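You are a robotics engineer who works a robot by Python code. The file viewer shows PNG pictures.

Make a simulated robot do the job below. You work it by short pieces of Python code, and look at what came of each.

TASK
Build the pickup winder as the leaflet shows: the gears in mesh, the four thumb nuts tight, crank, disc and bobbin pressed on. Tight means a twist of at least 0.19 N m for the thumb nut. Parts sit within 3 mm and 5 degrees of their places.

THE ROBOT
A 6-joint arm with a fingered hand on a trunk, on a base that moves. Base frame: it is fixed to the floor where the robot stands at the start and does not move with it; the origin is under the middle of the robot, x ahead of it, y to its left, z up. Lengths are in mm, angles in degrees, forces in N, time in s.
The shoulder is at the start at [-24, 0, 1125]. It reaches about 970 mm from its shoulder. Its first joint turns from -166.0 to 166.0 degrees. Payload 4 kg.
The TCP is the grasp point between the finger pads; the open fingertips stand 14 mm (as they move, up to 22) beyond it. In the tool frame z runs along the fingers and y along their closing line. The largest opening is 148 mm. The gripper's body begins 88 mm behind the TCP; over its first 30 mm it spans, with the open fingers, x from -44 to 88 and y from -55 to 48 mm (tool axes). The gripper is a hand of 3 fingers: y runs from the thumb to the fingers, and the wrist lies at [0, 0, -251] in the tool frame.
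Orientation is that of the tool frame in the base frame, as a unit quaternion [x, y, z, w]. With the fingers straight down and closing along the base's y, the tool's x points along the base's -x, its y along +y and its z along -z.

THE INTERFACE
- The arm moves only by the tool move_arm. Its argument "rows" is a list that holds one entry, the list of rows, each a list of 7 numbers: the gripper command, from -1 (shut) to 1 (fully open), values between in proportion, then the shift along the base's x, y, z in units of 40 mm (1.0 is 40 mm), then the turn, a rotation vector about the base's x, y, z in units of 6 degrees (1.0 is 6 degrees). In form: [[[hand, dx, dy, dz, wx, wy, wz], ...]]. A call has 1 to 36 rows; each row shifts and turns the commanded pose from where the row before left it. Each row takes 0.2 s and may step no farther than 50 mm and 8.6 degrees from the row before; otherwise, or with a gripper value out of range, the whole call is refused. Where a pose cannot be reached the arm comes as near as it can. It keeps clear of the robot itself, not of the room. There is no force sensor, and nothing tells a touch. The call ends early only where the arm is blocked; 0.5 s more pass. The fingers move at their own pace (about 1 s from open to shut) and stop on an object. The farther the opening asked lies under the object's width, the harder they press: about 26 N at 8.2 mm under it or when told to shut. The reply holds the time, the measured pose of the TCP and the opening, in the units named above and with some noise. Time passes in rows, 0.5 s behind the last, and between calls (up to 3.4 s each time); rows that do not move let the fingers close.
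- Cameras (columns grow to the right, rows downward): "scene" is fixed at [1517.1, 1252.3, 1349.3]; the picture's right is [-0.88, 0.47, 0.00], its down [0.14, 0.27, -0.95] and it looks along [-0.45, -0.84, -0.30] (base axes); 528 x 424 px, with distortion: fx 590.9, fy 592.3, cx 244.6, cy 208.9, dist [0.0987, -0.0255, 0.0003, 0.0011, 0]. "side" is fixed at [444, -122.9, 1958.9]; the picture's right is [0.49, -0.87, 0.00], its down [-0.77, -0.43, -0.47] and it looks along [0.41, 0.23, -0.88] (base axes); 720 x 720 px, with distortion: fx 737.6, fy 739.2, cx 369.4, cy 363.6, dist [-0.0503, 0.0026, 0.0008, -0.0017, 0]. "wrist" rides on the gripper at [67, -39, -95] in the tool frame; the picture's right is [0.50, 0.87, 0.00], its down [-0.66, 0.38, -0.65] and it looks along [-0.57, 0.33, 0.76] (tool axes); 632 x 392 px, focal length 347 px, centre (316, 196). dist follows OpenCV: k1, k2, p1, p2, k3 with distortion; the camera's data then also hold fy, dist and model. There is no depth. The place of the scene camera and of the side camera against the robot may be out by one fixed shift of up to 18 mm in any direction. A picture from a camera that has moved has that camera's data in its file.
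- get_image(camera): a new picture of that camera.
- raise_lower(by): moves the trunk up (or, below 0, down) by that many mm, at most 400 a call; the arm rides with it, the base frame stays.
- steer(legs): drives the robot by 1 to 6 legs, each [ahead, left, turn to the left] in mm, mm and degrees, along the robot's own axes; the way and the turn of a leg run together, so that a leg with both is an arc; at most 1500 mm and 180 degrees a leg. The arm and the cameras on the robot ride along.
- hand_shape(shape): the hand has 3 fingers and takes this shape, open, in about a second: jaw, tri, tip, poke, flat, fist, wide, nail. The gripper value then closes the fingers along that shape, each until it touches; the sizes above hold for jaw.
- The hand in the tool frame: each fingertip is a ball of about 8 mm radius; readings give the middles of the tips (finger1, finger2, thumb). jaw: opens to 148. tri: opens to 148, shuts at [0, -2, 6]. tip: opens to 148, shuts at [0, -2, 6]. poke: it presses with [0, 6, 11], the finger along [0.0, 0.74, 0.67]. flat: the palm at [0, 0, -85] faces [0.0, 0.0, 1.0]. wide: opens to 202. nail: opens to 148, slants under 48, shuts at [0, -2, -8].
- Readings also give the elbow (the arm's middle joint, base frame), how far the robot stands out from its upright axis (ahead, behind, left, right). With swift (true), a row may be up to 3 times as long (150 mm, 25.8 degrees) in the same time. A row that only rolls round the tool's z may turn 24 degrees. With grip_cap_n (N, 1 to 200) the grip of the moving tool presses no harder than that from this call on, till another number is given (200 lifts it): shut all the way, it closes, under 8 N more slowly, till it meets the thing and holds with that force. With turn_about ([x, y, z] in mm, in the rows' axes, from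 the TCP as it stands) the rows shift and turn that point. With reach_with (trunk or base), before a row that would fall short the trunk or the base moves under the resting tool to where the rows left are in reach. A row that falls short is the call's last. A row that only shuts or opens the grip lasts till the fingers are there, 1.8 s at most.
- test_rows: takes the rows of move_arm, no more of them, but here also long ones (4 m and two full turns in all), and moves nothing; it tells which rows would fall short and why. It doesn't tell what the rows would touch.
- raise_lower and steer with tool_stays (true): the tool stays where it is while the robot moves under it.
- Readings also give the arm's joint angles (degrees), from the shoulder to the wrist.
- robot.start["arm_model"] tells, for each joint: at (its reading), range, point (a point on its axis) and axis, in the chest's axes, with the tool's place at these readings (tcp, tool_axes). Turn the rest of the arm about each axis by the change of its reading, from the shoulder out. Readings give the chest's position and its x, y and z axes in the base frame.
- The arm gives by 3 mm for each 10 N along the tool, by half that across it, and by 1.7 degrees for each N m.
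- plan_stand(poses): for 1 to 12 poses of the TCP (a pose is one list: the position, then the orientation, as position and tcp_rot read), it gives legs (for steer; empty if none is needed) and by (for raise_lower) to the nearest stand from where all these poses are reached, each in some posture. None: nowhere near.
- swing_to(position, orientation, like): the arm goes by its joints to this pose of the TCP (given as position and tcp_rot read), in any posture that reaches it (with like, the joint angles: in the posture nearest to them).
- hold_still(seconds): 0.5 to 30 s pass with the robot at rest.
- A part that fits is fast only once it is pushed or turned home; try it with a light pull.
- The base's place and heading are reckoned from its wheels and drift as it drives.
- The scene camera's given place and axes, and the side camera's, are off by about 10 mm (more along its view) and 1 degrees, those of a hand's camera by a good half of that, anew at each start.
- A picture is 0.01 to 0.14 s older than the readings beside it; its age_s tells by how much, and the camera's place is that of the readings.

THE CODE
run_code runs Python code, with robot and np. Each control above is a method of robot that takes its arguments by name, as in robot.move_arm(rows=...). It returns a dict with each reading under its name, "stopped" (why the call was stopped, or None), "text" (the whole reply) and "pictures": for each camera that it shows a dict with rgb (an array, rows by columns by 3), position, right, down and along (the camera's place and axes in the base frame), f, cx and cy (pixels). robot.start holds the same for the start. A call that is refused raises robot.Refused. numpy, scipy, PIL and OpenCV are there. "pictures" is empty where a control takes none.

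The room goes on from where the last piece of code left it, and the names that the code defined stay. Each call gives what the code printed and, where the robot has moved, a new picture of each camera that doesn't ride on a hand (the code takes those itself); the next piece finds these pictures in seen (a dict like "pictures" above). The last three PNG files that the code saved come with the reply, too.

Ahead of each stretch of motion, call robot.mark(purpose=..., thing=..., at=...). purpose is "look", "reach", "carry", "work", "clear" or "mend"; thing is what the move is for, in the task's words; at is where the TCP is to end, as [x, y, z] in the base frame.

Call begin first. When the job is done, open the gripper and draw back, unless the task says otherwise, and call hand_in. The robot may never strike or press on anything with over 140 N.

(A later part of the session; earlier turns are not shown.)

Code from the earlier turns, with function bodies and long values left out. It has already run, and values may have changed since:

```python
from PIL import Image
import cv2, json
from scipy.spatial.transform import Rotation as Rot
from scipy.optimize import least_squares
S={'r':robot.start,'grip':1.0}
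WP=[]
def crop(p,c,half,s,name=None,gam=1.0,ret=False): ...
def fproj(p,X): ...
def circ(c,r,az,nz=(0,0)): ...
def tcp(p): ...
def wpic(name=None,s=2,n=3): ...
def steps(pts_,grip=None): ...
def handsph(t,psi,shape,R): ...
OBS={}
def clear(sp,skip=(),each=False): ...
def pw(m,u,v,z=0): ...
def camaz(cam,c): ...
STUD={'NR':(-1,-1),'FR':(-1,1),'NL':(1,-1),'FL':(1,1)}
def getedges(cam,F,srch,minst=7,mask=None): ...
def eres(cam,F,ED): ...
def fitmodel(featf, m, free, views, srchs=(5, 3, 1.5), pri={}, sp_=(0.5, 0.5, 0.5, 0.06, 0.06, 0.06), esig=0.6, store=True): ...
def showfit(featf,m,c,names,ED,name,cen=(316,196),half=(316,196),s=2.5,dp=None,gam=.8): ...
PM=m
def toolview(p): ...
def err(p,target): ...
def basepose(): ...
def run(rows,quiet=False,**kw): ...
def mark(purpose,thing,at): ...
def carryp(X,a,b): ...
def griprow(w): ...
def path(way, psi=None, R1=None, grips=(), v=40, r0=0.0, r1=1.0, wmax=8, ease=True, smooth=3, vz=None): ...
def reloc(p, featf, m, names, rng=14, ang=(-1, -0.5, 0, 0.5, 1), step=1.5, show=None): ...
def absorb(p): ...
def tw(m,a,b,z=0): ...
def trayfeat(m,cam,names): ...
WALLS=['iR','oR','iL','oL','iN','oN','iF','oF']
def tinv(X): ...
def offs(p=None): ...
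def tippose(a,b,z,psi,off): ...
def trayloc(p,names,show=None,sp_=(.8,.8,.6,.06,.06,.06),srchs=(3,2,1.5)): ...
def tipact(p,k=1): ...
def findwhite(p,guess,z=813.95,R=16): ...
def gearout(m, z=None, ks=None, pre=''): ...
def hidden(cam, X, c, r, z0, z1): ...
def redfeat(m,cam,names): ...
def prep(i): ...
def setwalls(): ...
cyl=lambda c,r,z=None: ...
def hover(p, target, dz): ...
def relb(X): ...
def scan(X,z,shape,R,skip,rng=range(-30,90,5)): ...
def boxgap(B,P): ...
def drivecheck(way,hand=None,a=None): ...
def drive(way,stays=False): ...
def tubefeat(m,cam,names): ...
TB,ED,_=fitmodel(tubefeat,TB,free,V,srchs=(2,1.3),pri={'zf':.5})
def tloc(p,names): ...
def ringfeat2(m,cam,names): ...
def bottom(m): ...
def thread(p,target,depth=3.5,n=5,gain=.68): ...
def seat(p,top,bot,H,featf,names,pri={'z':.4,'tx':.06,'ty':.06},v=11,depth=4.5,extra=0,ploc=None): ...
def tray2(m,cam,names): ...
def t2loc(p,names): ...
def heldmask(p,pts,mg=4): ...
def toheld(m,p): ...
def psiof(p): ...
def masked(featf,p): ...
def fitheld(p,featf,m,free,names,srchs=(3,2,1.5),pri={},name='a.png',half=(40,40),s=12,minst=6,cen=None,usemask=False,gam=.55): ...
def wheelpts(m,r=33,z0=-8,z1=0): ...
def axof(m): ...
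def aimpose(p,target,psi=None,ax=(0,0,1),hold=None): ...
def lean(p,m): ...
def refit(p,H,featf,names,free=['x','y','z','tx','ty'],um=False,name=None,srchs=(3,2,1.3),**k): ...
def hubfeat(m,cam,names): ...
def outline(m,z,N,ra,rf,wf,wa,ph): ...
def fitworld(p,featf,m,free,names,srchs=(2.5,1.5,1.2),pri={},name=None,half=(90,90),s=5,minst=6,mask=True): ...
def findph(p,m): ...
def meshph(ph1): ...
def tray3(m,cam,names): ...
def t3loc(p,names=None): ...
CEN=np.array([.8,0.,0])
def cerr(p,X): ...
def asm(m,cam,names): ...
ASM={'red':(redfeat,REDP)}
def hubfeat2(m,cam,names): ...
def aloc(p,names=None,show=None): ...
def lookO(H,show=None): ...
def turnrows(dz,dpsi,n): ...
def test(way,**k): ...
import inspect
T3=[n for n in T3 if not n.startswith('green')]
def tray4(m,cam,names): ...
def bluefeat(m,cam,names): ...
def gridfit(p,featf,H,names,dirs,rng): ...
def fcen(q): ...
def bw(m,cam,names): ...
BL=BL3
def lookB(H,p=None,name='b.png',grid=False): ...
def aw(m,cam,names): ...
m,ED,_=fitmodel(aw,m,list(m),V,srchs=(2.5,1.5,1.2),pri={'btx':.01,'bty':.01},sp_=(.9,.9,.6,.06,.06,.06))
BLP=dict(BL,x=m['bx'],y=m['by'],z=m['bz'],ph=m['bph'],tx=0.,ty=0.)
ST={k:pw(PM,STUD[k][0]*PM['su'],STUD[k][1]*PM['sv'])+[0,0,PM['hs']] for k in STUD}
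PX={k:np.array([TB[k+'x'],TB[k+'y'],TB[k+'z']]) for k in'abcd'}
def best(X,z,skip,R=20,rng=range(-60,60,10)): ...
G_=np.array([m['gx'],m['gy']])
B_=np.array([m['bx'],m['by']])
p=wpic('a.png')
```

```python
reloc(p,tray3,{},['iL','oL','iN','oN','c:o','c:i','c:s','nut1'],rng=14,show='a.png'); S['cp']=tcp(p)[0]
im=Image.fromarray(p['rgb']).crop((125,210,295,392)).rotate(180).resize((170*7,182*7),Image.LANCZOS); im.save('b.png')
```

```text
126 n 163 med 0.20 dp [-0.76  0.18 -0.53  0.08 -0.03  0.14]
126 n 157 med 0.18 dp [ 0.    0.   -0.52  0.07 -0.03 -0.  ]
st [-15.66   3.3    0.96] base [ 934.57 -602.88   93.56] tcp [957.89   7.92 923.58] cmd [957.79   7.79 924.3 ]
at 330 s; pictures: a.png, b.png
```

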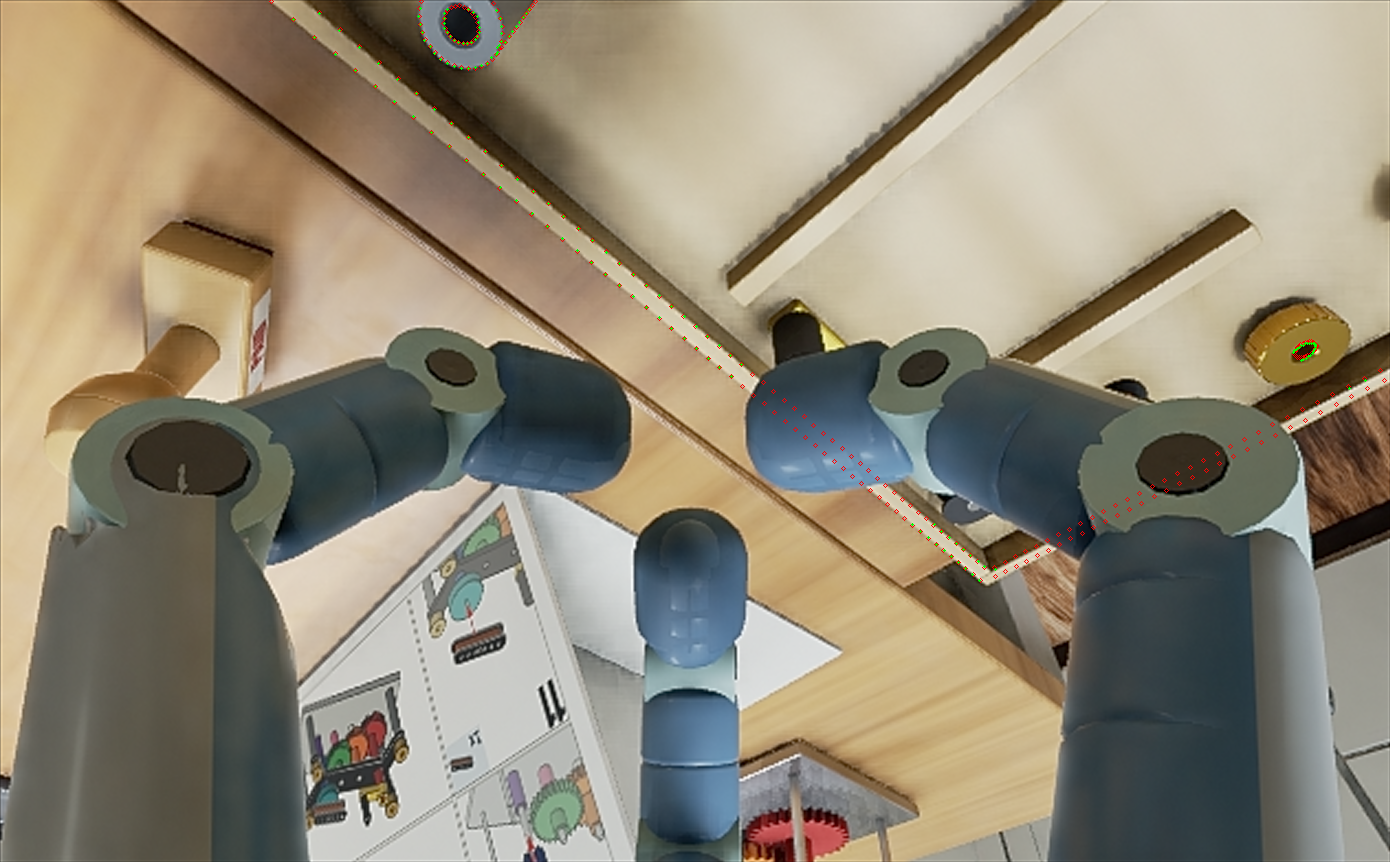

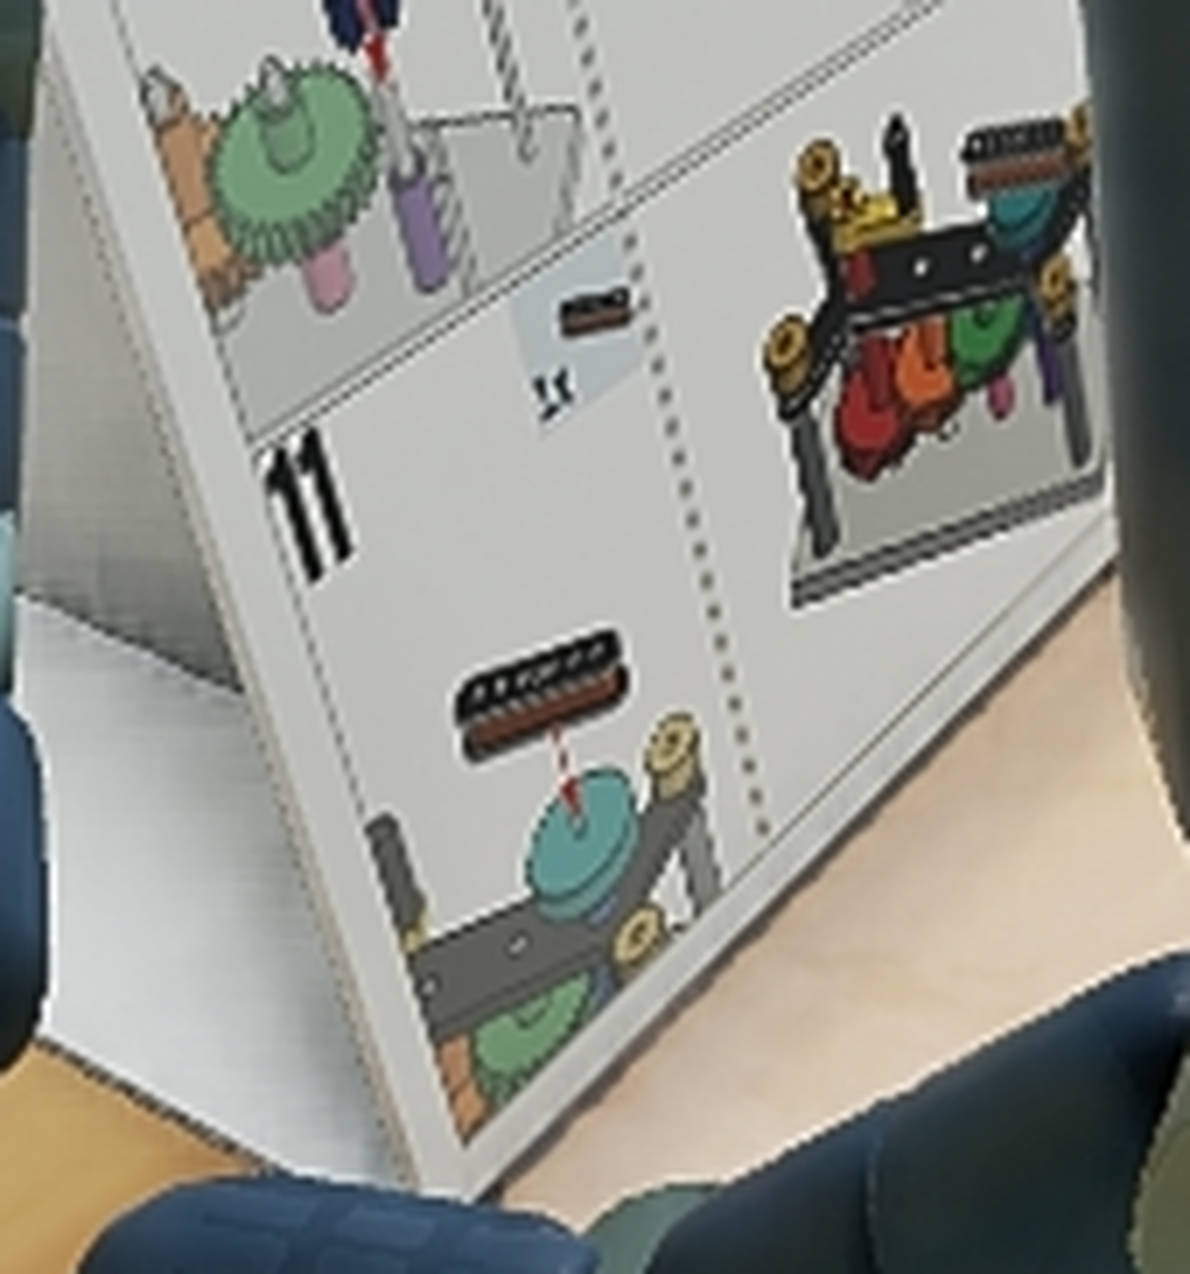

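```python
def gohover(X,z,ps,w,via=None,v=36):
    c=Rot.from_euler('z',ps,degrees=True).apply(CEN); T=np.array([X[0]-c[0],X[1]-c[1],z]); d=(S['cp']-T)[:2]; d=d/max(np.linalg.norm(d),1)*min(25,np.linalg.norm(d)/2)
    run(path((via or [])+[[T[0]+d[0],T[1]+d[1],min(z+42,max(S['cp'][2],z+20))],T+[0,0,12],T],psi=ps,grips=[(0,w)],v=v,r1=.85))
gohover(PX['b'],862,105,25)
p=wpic('a.png')
```

```text
t 331.7 pos [1098.1, -46.7, 861.7] yaw/tilt [103.97  -0.07  -0.09] w 24.6 j [18.0, 46.6, 0.0, 78.5, 3.1, 47.6, -121.0] base [939.9, -608.5, 92.6]  
pic 127 tcp [1082.76  -38.79  860.12] cmd [1082.94  -39.38  862.  ]
at 332 s; pictures: scene, side, a.png
```

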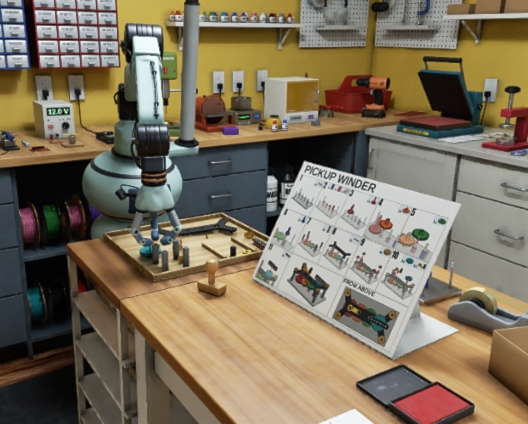

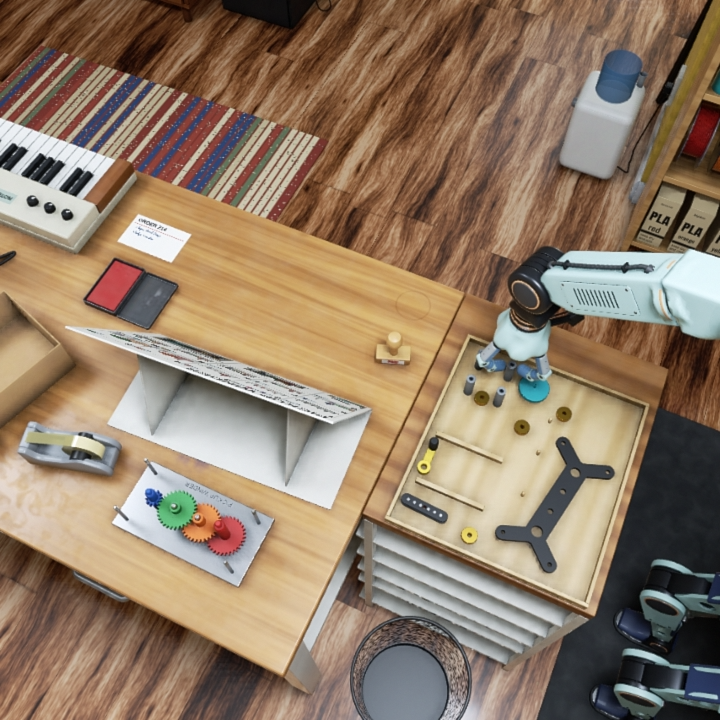

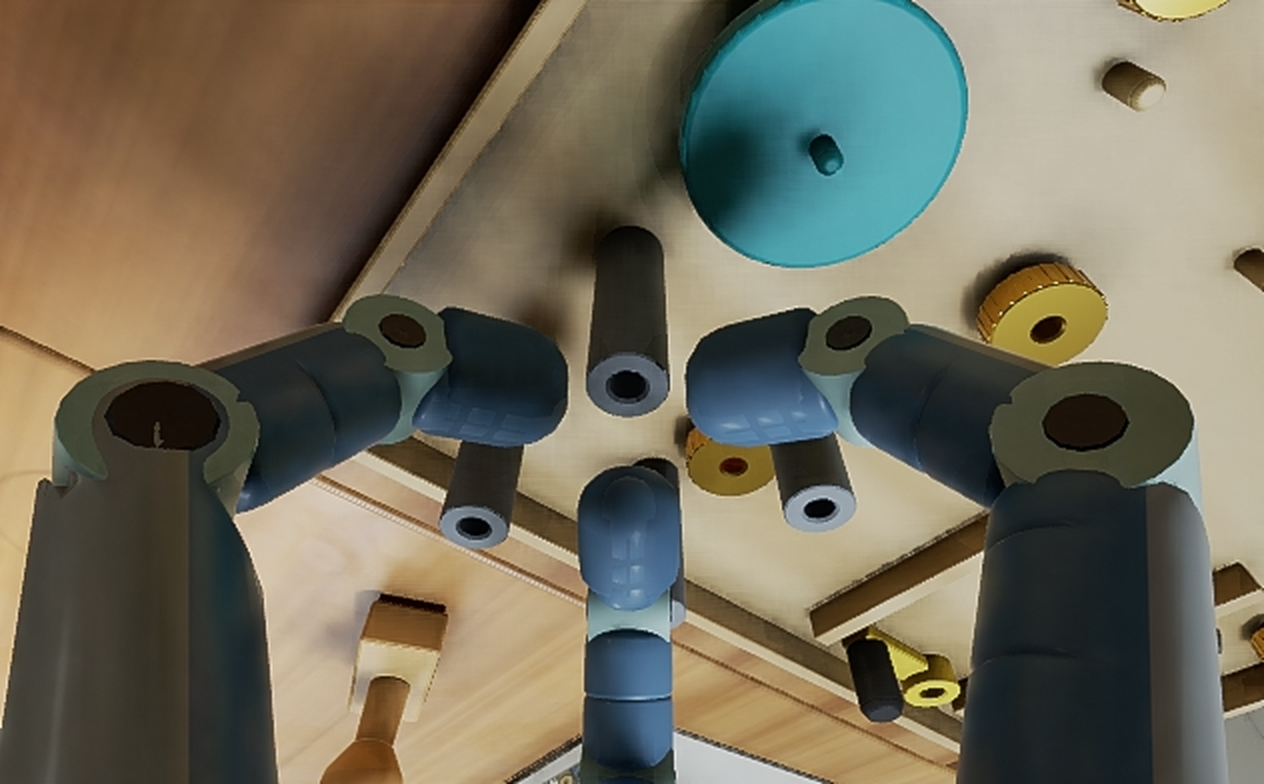

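```python
def postw(k): return dict(x=TB[k+'x'],y=TB[k+'y'],z=TB[k+'z'],r=7.97,ri=3.34,H=TB[k+'z']-805.9,ba=60,sl=46,tx=0.,ty=0.)
def trayloc_posts(p,ks,extra=()):
    nm=list(WALLS)+[k+':'+w for k in ks for w in 'ois']+list(extra); _,ED,_=fitmodel(tray3,{},[],{p['id']:nm},srchs=(3,2,1.3),sp_=(.9,.9,.6,.06,.06,.06)); print('tcp',tcp(p)[0],'off',offs(p)); return nm,ED
nm,ED=trayloc_posts(p,'abd',['b:b'])
m=fitworld(p,ringfeat2,postw('b'),['x','y'],['top','hole','sides','bot']); e=cerr(p,[m['x'],m['y'],840])
g=S['cp']+[e[0]*.7,e[1]*.7,0]; z=838-offs(p)[2]*.5
run(path([[g[0],g[1],854],[g[0],g[1],z]],v=11,smooth=1))
p=wpic('a.png'); nm,ED=trayloc_posts(p,'abd',['b:b']); showfit(tray3,{},p['id'],nm,ED[p['id']],'a.png',s=2.2)
m=fitworld(p,ringfeat2,postw('b'),['x','y'],['top','hole','sides','bot']); e=cerr(p,[m['x'],m['y'],840])
```

```text
127 n 273 med 0.29 dp [-0.95  0.82 -1.05  0.05  0.   -0.02]
tcp [1081.82  -37.88  859.13] off [-1.13  1.5  -2.87]
fit {'x': 1082.72, 'y': -38.52} n 75 med 0.16
centre error [ 1.11 -1.41]
t 332.8 pos [1098.2, -47.1, 839.4] yaw/tilt [104.06   0.09  -0.07] w 24.6 j [18.0, 48.5, 0.0, 78.7, 3.1, 45.4, -121.1] base [939.9, -608.6, 92.6]  
pic 128 tcp [1083.18  -39.56  838.82] cmd [1083.72  -40.37  839.44]
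128 n 280 med 0.32 dp [-0.77  0.03 -0.76  0.06  0.01 -0.02]
tcp [1082.42  -39.42  838.13] off [-1.3   0.95 -1.3 ]
fit {'x': 1082.94, 'y': -38.61} n 40 med 0.16
centre error [0.73 0.03]
at 333 s; pictures: scene, side, a.png
```

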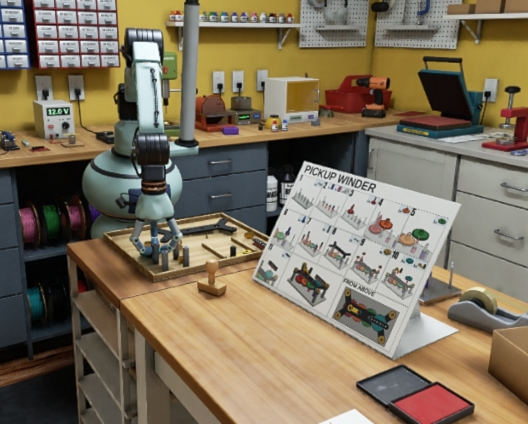

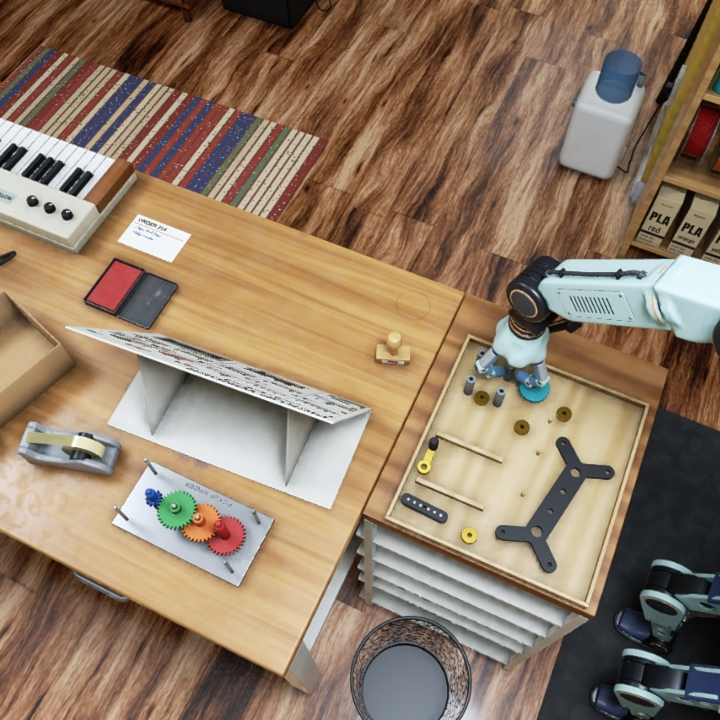

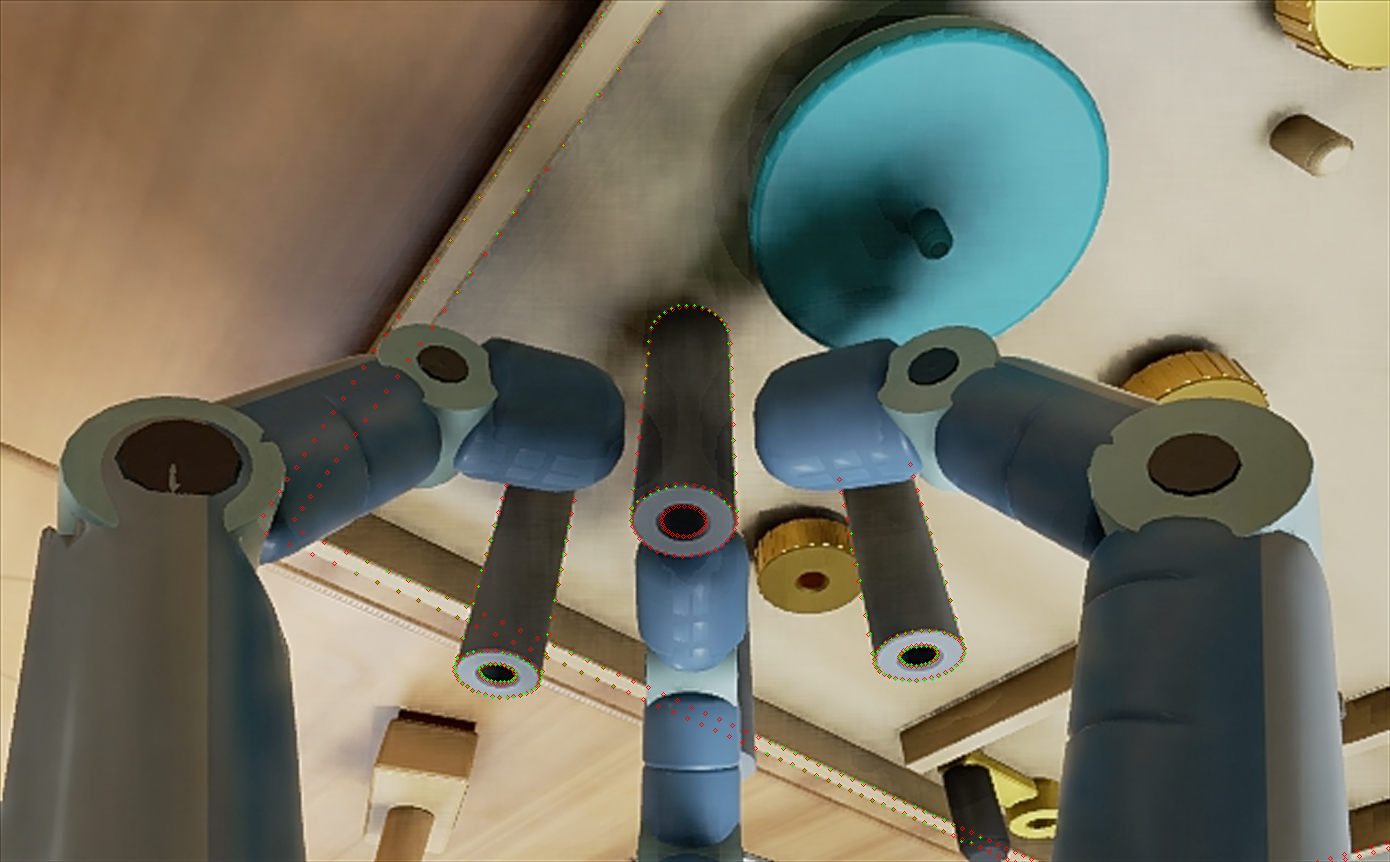

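```python
NP=['topnear','topfar','hole','bot','sides']; PF=['x','y','z','tx','ty']
HP0=dict(toheld(m,p),sl=20,ba=70)
HP0=fitheld(p,ringfeat2,HP0,['x','y','r','ri','H'],NP,srchs=(2,1.3,1.),name='c.png',half=(40,70),s=7,minst=4); print('z',HP0['z'],bottom(HP0))
run([[-1.,e[0]*.5/40,e[1]*.5/40,0,0,0,0]]+griprow(None),grip_cap_n=10)
def lookP(H,p=None,name='b.png',grid=True,zp=.5):
    p=p or wpic()
    if grid: H=gridfit(p,ringfeat2,H,NP,['x','y','tx','ty'],[np.arange(-1.8,1.81,.45)]*2+[np.arange(-.045,.046,.015)]*2)
    m=fitheld(p,ringfeat2,H,PF,NP,srchs=(2,1.4,1.),pri={'z':zp,'tx':.06,'ty':.06},name=name,half=(40,70),s=7,minst=4)
    b=bottom(m); heldmask(p,np.vstack([circ((m['x'],m['y'],m['z']),8.5,np.arange(0,360,15.)),circ(b,8.5,np.arange(0,360,15.))]),2); print('bottom',b,'lean',lean(p,m),'psi',round(psiof(p),2)); return p,m
p,HP1=lookP(HP0,name='a.png',zp=2)
mark('carry','post',[ST['NR'][0],ST['NR'][1],843])
c=S['cp'].copy(); run(steps([c+[0,0,d] for d in(4,11,21,36,54,66)]))
p,HP=lookP(HP1,zp=2)
```

```text
held {'x': 0.736, 'y': -0.555, 'r': 7.9, 'ri': 3.377, 'H': 49.681} n 71 med 0.13
z 16.944053223491434 [  0.74  -0.56 -32.74]
t 334.0 pos [1098.3, -47.2, 839.0] yaw/tilt [104.06   0.09  -0.07] w 12.9 j [18.0, 48.5, 0.0, 78.8, 3.1, 45.4, -121.1] base [939.9, -608.6, 92.6]  
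pic 129 tcp [1083.12  -40.03  838.37] cmd [1084.09  -40.35  839.44]
held {'x': -0.638, 'y': 0.07, 'z': 19.467, 'tx': 0.011, 'ty': -0.007} n 71 med 0.14
bottom [ -0.11  -0.27 -30.21] lean [-0.35 -0.8 ] psi 105.02
t 335.7 pos [1101.7, -48.4, 904.1] yaw/tilt [104.06   0.09  -0.07] w 12.7 j [18.5, 42.4, 0.0, 78.8, 2.9, 51.4, -121.2] base [939.9, -608.6, 92.6]  
pic 130 tcp [1086.19  -40.33  902.95] cmd [1084.09  -40.35  905.44]
held {'x': 0.518, 'y': 0.669, 'z': 18.375, 'tx': -0.003, 'ty': -0.013} n 68 med 0.15
bottom [  0.35   0.05 -31.31] lean [-0.89 -0.16] psi 105.03
at 336 s; pictures: scene, side, c.png, a.png, b.png
```

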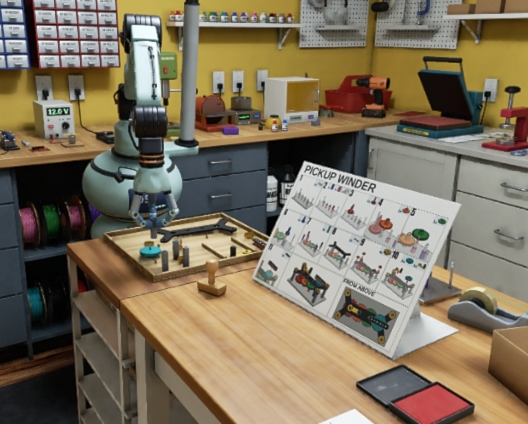

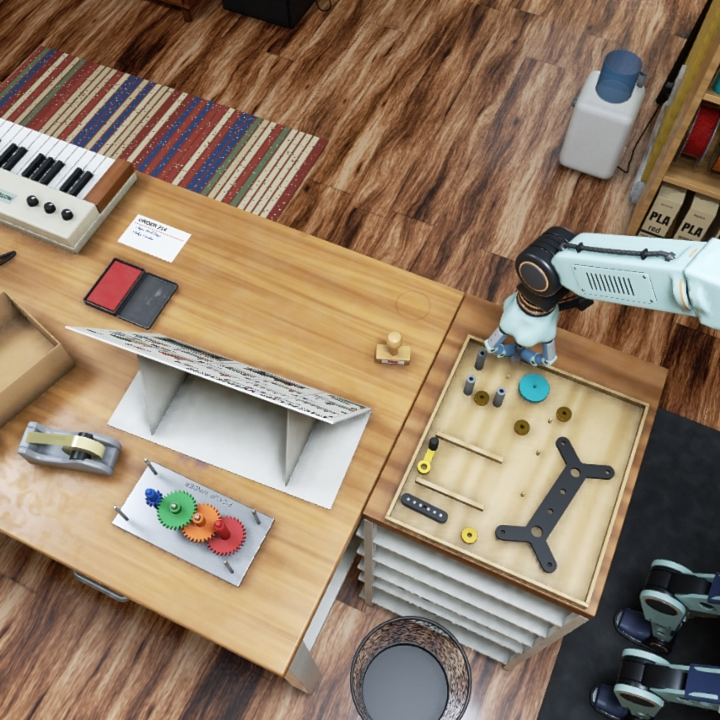

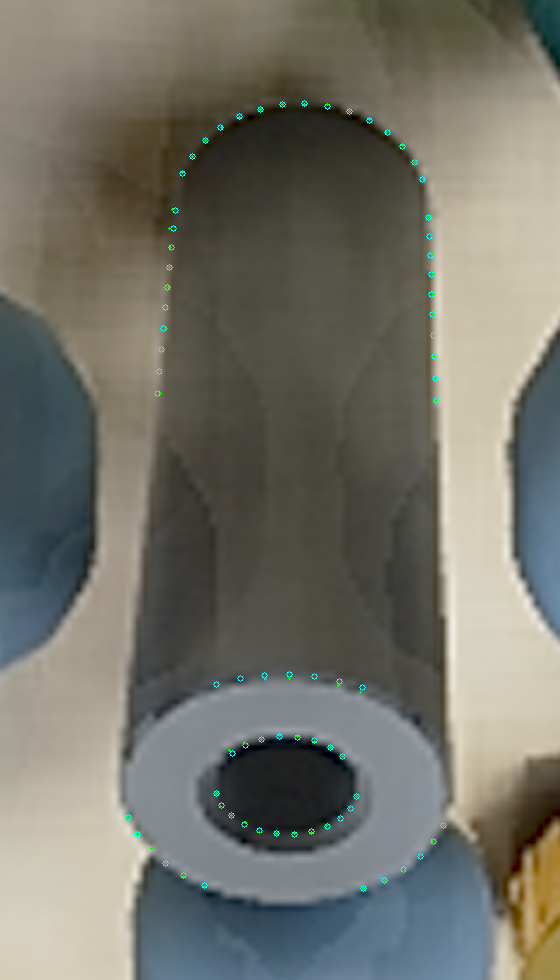

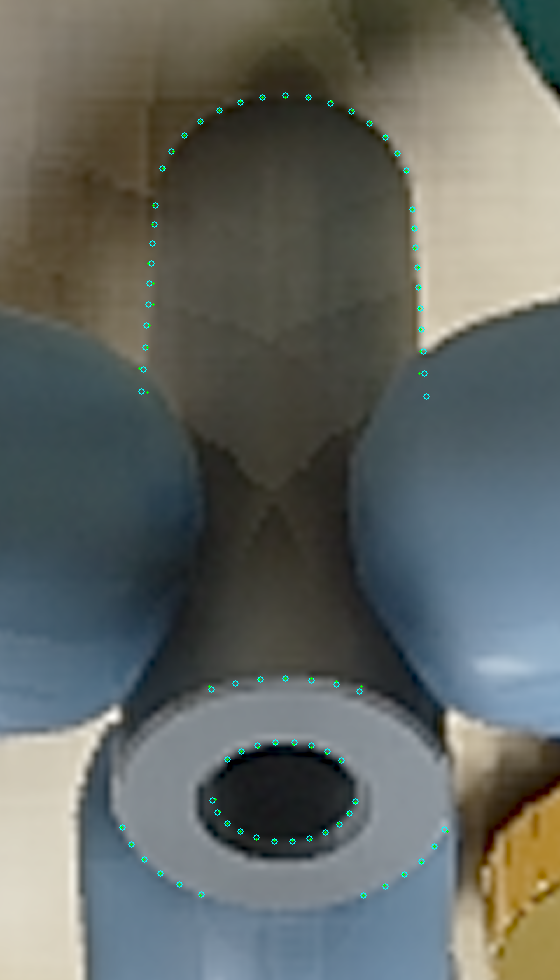

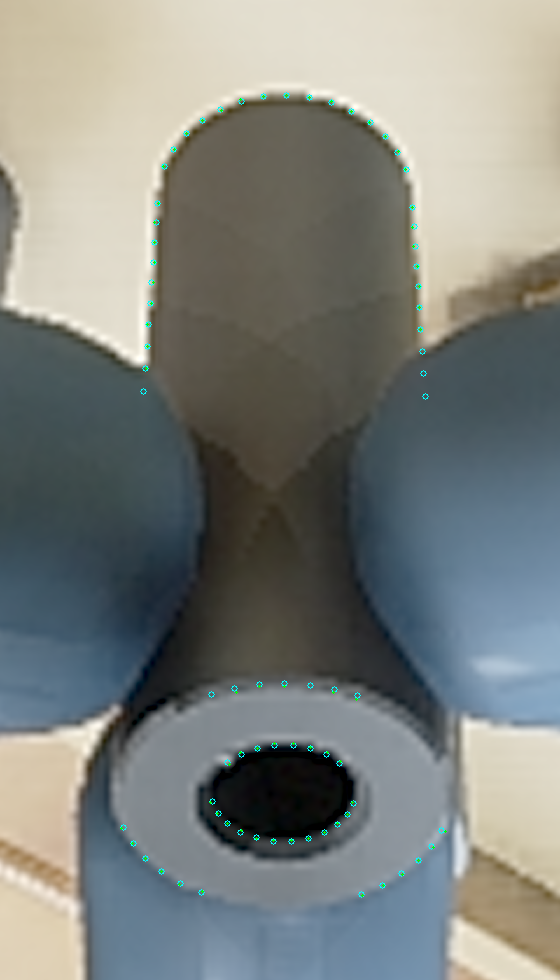

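```python
OBS.pop('post b',None); T3=[n for n in T3 if not n.startswith('b:')]
def carryto(way,end,psi_end,z=None,r0=0.,v=40,first=None):
    b=basepose(); hand=carryp(np.array(end,float),np.array(way[-1],float),b); drivecheck(way,hand=hand)
    run(path((first or [])+[hand],psi=psi_end+b[2]-way[-1][2],v=v,r0=r0)); drive(way); return wpic('a.png')
way=[(338,-567,70),(262,-320,56)]
b=basepose(); hand=carryp(np.array([545,172,940.]),np.array(way[-1],float),b); print(hand); drivecheck(way,hand=hand)
p=carryto(way,[545,172,940],68)
```

```text
[858.84 -40.35 940.  ]
legs [[-50.0, 600.0, -24.0], [186.0, 180.0, -14.0]] box gaps bin/cart/table [[104, 30, 369], [-19, 88, 170]] round cart 288 | hand-leaflet 168 hand ends [545. 172. 940.] min y -618
legs [[-50.0, 600.0, -24.0], [186.0, 180.0, -14.0]] box gaps bin/cart/table [[104, 30, 369], [-19, 88, 170]] round cart 288 | hand-leaflet 168 hand ends [545. 172. 940.] min y -618
t 337.7 pos [875.8, -45.1, 939.9] yaw/tilt [104.54   0.41  -0.03] w 12.6 j [-3.5, 37.0, 0.0, 81.9, -0.7, 53.1, -97.6] base [939.9, -608.6, 92.6]  
legs [[-50.0, 600.0, -24.0], [186.0, 180.0, -14.0]] box gaps bin/cart/table [[104, 30, 369], [-19, 88, 170]] round cart 288 | hand-leaflet 168 hand ends [545. 172. 940.] min y -618
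t 345.3 pos [597.6, 169.2, 939.9] yaw/tilt [65.09  0.38 -0.17] w 12.1 j [-3.4, 37.0, 0.0, 81.9, -0.5, 53.1, -97.8] base [289.8, -305.6, 53.5]  
base [ 279.31 -310.76   54.46] cp [579.15 169.1  939.9 ] psi cmd [66.05 -0.   -0.  ]
pic 131 tcp [578.37 168.14 939.4 ] cmd [579.15 169.1  939.9 ]
at 345 s; pictures: scene, side, a.png
```

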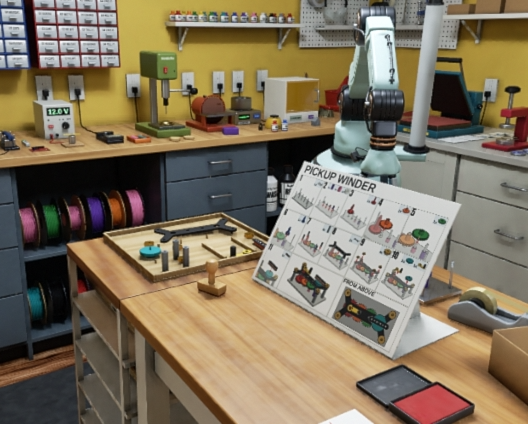

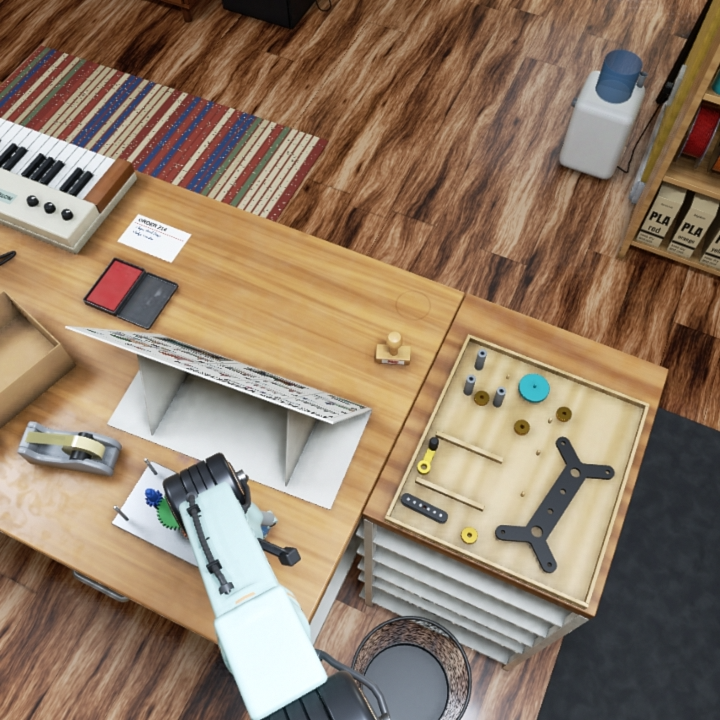

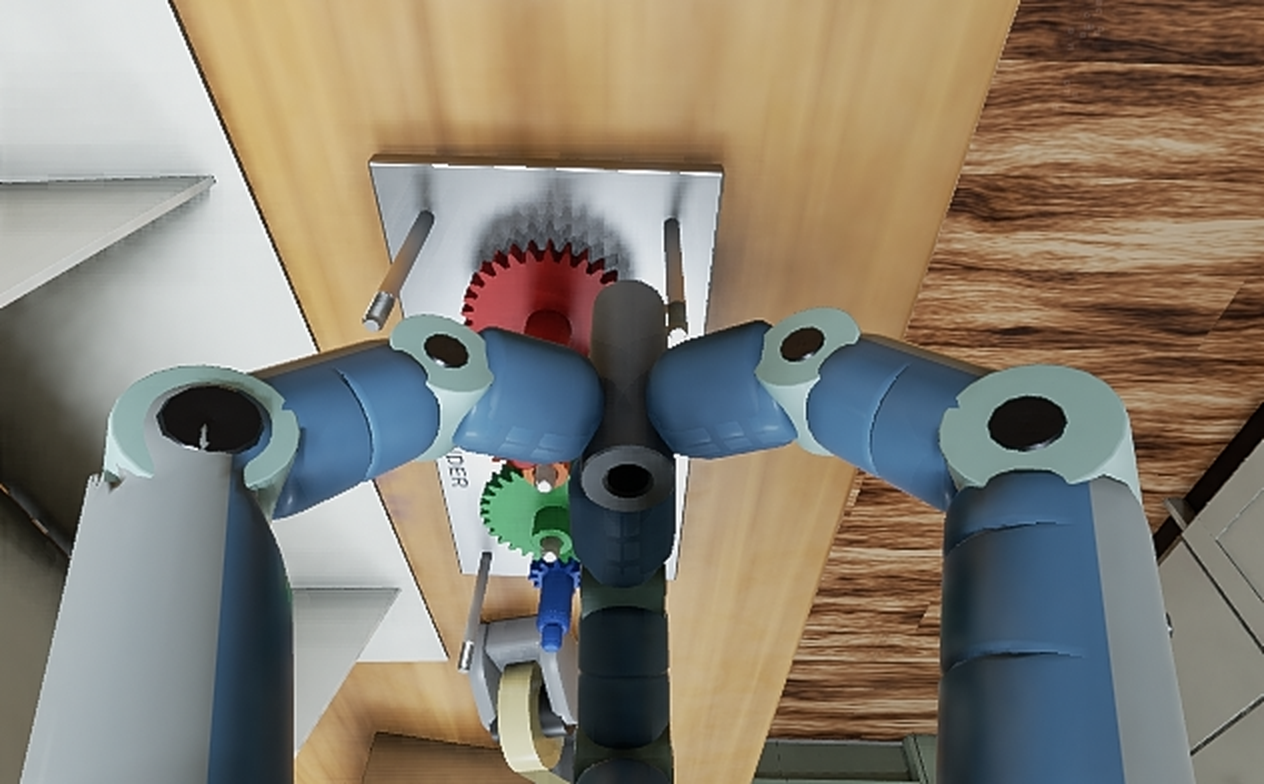

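```python
HP['sl']=17
p,HP=lookP(HP,p,name='c.png',zp=.4); HOLD=bottom(HP)
STF=lambda ks:['s'+k+w for k in ks for w in'sbt']
AN4=['eN','eF','eR','eL','red.teeth','red.foot']+STF(['NR','FR','FL','NL'])
reloc(p,asm,{},AN4,rng=10,show='a.png'); S['cp']=tcp(p)[0]
```

```text
held {'x': -0.462, 'y': 0.005, 'z': 18.912, 'tx': 0.006, 'ty': -0.004} n 67 med 0.19
bottom [ -0.17  -0.19 -30.77] lean [-0.5  -0.63] psi 66.05
131 n 266 med 0.28 dp [ 0.9  -0.66 -0.74  0.01 -0.02  0.31]
131 n 263 med 0.25 dp [-0.02 -0.04 -0.75  0.01 -0.03  0.01]
st [-18.27   1.16   1.27] base [ 278.4  -315.63   54.77] tcp [574.88 164.87 938.66] cmd [575.64 165.85 939.9 ]
at 345 s; pictures: c.png, a.png
```

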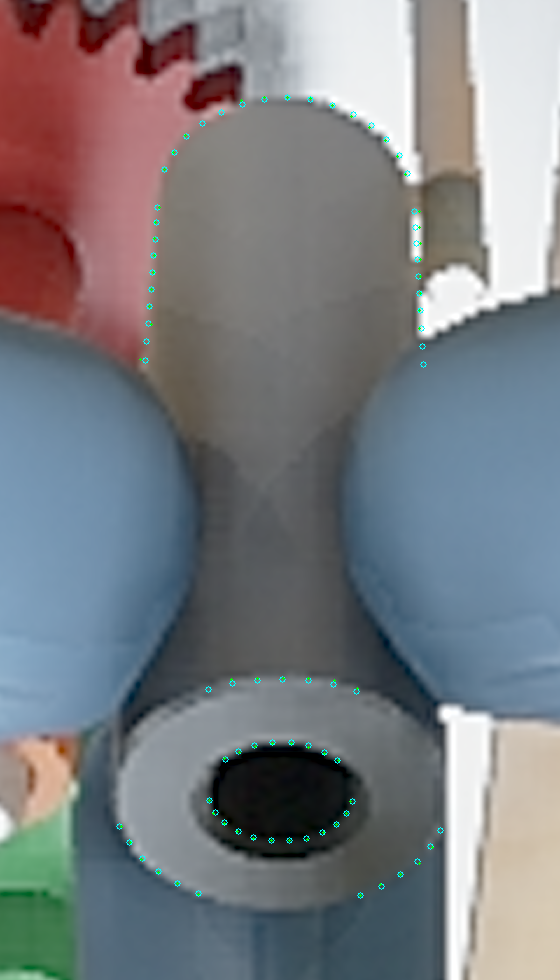

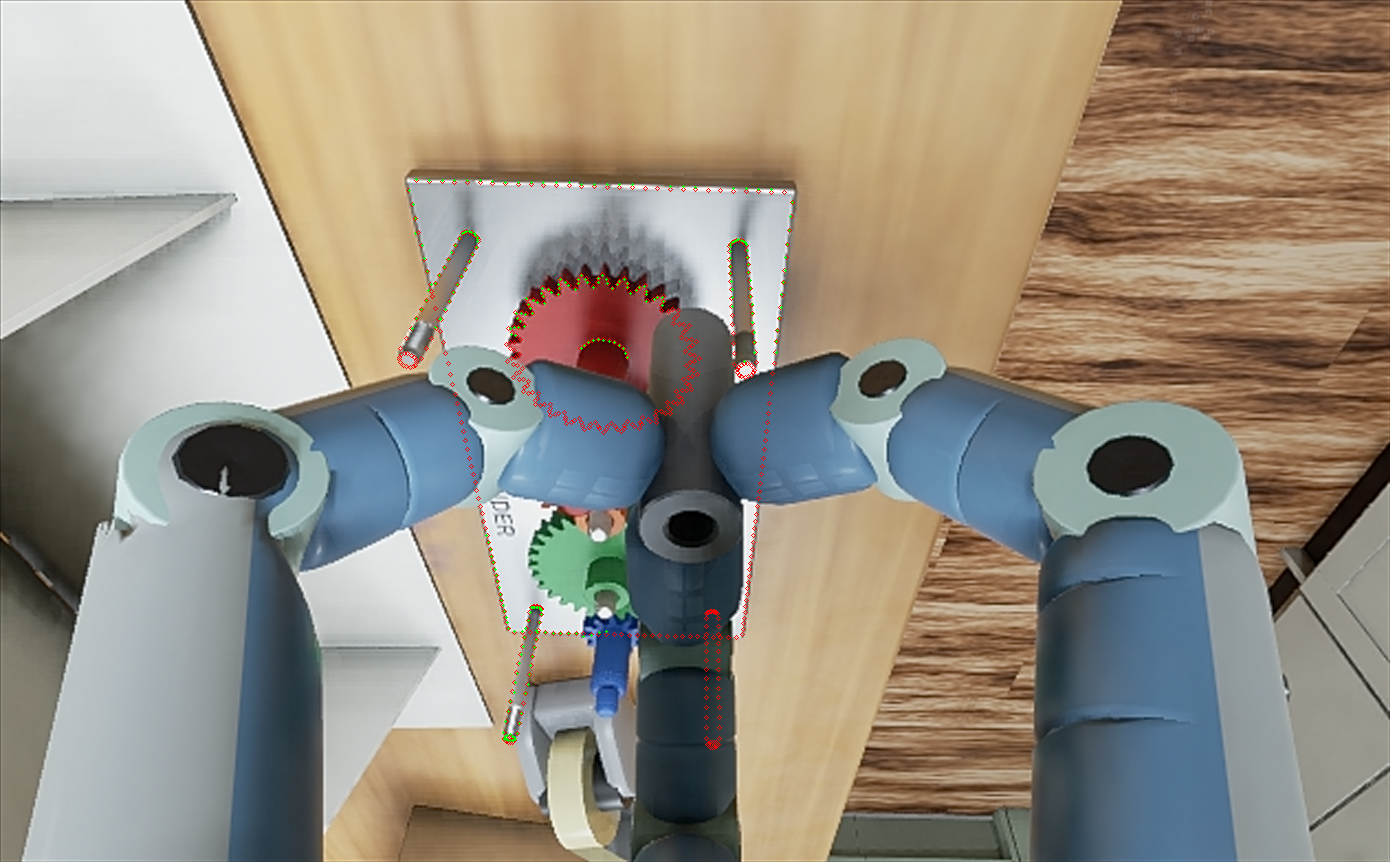

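```python
def fitH(p,featf,H,free,names,zpri,srchs=(2,1.4,1.,1.),cpri=((1.2,.45),.6),minst=4,zc=8.5,name=None,half=(40,70),s=7,masked_=()):
    cam=toolview(p); m=dict(H)
    for sr in srchs:
        ED=getedges(cam,featf(m,cam,names),sr,minst)
        def f(x):
            mm=dict(m); mm.update(zip(free,x)); e=eres(cam,featf(mm,cam,names),ED)/.35; dz=zc-mm['z']
            r=[(mm['z']-zpri[0])/zpri[1],mm['tx']/.08,mm['ty']/.08]
            if cpri: r+=[(mm['x']-mm['tx']*dz-cpri[0][0])/cpri[1],(mm['y']-mm['ty']*dz-cpri[0][1])/cpri[1]]
            return np.r_[np.sign(e)*np.sqrt(np.log1p(e*e))*.5,r]
        m.update(zip(free,least_squares(f,[m[k] for k in free]).x))
    F=featf(m,cam,names); e=eres(cam,F,ED); print('held',{k:round(float(m[k]),3) for k in free},'n',len(e),'med %.2f'%np.median(np.abs(e)))
    if name:
        allp=np.vstack([fproj(cam,X) for X,_ in F.values()]); im,M=crop(p,(allp.min(0)+allp.max(0))/2,half,s,gam=.55,ret=True)
        for a in allp@M[:,:2].T+M[:,2]: cv2.circle(im,(int(round(a[0])),int(round(a[1]))),3,(0,255,255),1)
        Image.fromarray(im).save(name)
    return m
def postfeat(m,cam,names):
    F=ringfeat2(m,cam,[n for n in names if n not in('ch','topfar2')]); c=np.array([m['x'],m['y'],m['z']]); az,d=camaz(cam,c); nz=(m.get('tx',0),m.get('ty',0)); A=lambda c,r,a:(circ(c,r,az+a,nz),circ(c,r,az+a+1,nz))
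    if 'topfar2' in names: F['topfar2']=A(c-[0,0,.2],m['r']-.1,np.linspace(95,265,18))
    return F
NP=['topnear','topfar2','hole','bot','sides']
def lookP(H,p=None,name='b.png',grid=True,zpri=None):
    p=p or wpic()
    if grid:
        # bottom and top searched apart
        b=bottom(H); Hb=gridfit(p,postfeat,H,['bot'],['x','y'],[np.arange(-1.5,1.51,.25)]*2); Ht=gridfit(p,postfeat,H,['topnear','topfar2','hole'],['x','y'],[np.arange(-1.8,1.81,.2)]*2); b=bottom(Hb)
        H=dict(Ht,tx=(b[0]-Ht['x'])/H['H'],ty=(b[1]-Ht['y'])/H['H'])
    m=fitH(p,postfeat,H,PF,NP,zpri or (H['z'],.5),srchs=(1.5,1.2,1.),name=name)
    b=bottom(m); heldmask(p,np.vstack([circ((m['x'],m['y'],m['z']),8.5,np.arange(0,360,15.)),circ(b,8.5,np.arange(0,360,15.))]),2); print('bottom',b,'lean',lean(p,m),'psi',round(psiof(p),2)); return p,m
for i in(129,130,131): _,H_=lookP(dict(HP0,sl=17),WP[i],zpri=(18,.8),name='c.png')
HP=H_; HOLD=bottom(HP)
cp,R1=aimpose(p,ST['NR']+[0,0,4.5],68,axof(HP)); print(cp)
run(path([cp+[2,-4,16],cp+[0,0,6],cp],R1=R1,v=24))
p,HP=lookP(HP,zpri=(18,.8)); HOLD=bottom(HP); aloc(p,AN4,show='a.png'); e=err(p,ST['NR'])
```

```text
held {'x': 0.673, 'y': 0.84, 'z': 18.219, 'tx': -0.004, 'ty': -0.015} n 76 med 0.20
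bottom [  0.47   0.11 -31.46] lean [-1.   -0.09] psi 105.02
held {'x': 0.942, 'y': 0.88, 'z': 17.999, 'tx': -0.009, 'ty': -0.015} n 79 med 0.12
bottom [  0.51   0.15 -31.68] lean [-1.09  0.09] psi 105.03
held {'x': 0.477, 'y': 0.51, 'z': 18.021, 'tx': -0.004, 'ty': -0.01} n 70 med 0.16
bottom [  0.29   0.02 -31.66] lean [-0.62 -0.01] psi 66.37
[559.16 192.61 912.79]
t 346.4 pos [581.7, 196.5, 913.5] yaw/tilt [66.49  0.64  0.28] w 12.2 j [-5.9, 41.4, 0.0, 78.1, -0.3, 52.6, -96.8] base [286.9, -306.2, 53.8]  
pic 132 tcp [558.37 192.62 913.41] cmd [559.16 192.61 912.79]
held {'x': 1.008, 'y': 0.574, 'z': 17.836, 'tx': -0.017, 'ty': -0.008} n 77 med 0.18
bottom [  0.16   0.16 -31.84] lean [0.23 0.54] psi 67.76
132 n 310 med 0.22 dp [ 0.31  0.32 -0.66  0.04 -0.01 -0.03]
tcp [558.71 193.02 912.81] to go [ 0.54 -0.43 -4.33]
at 346 s; pictures: scene, side, c.png, b.png, a.png
```

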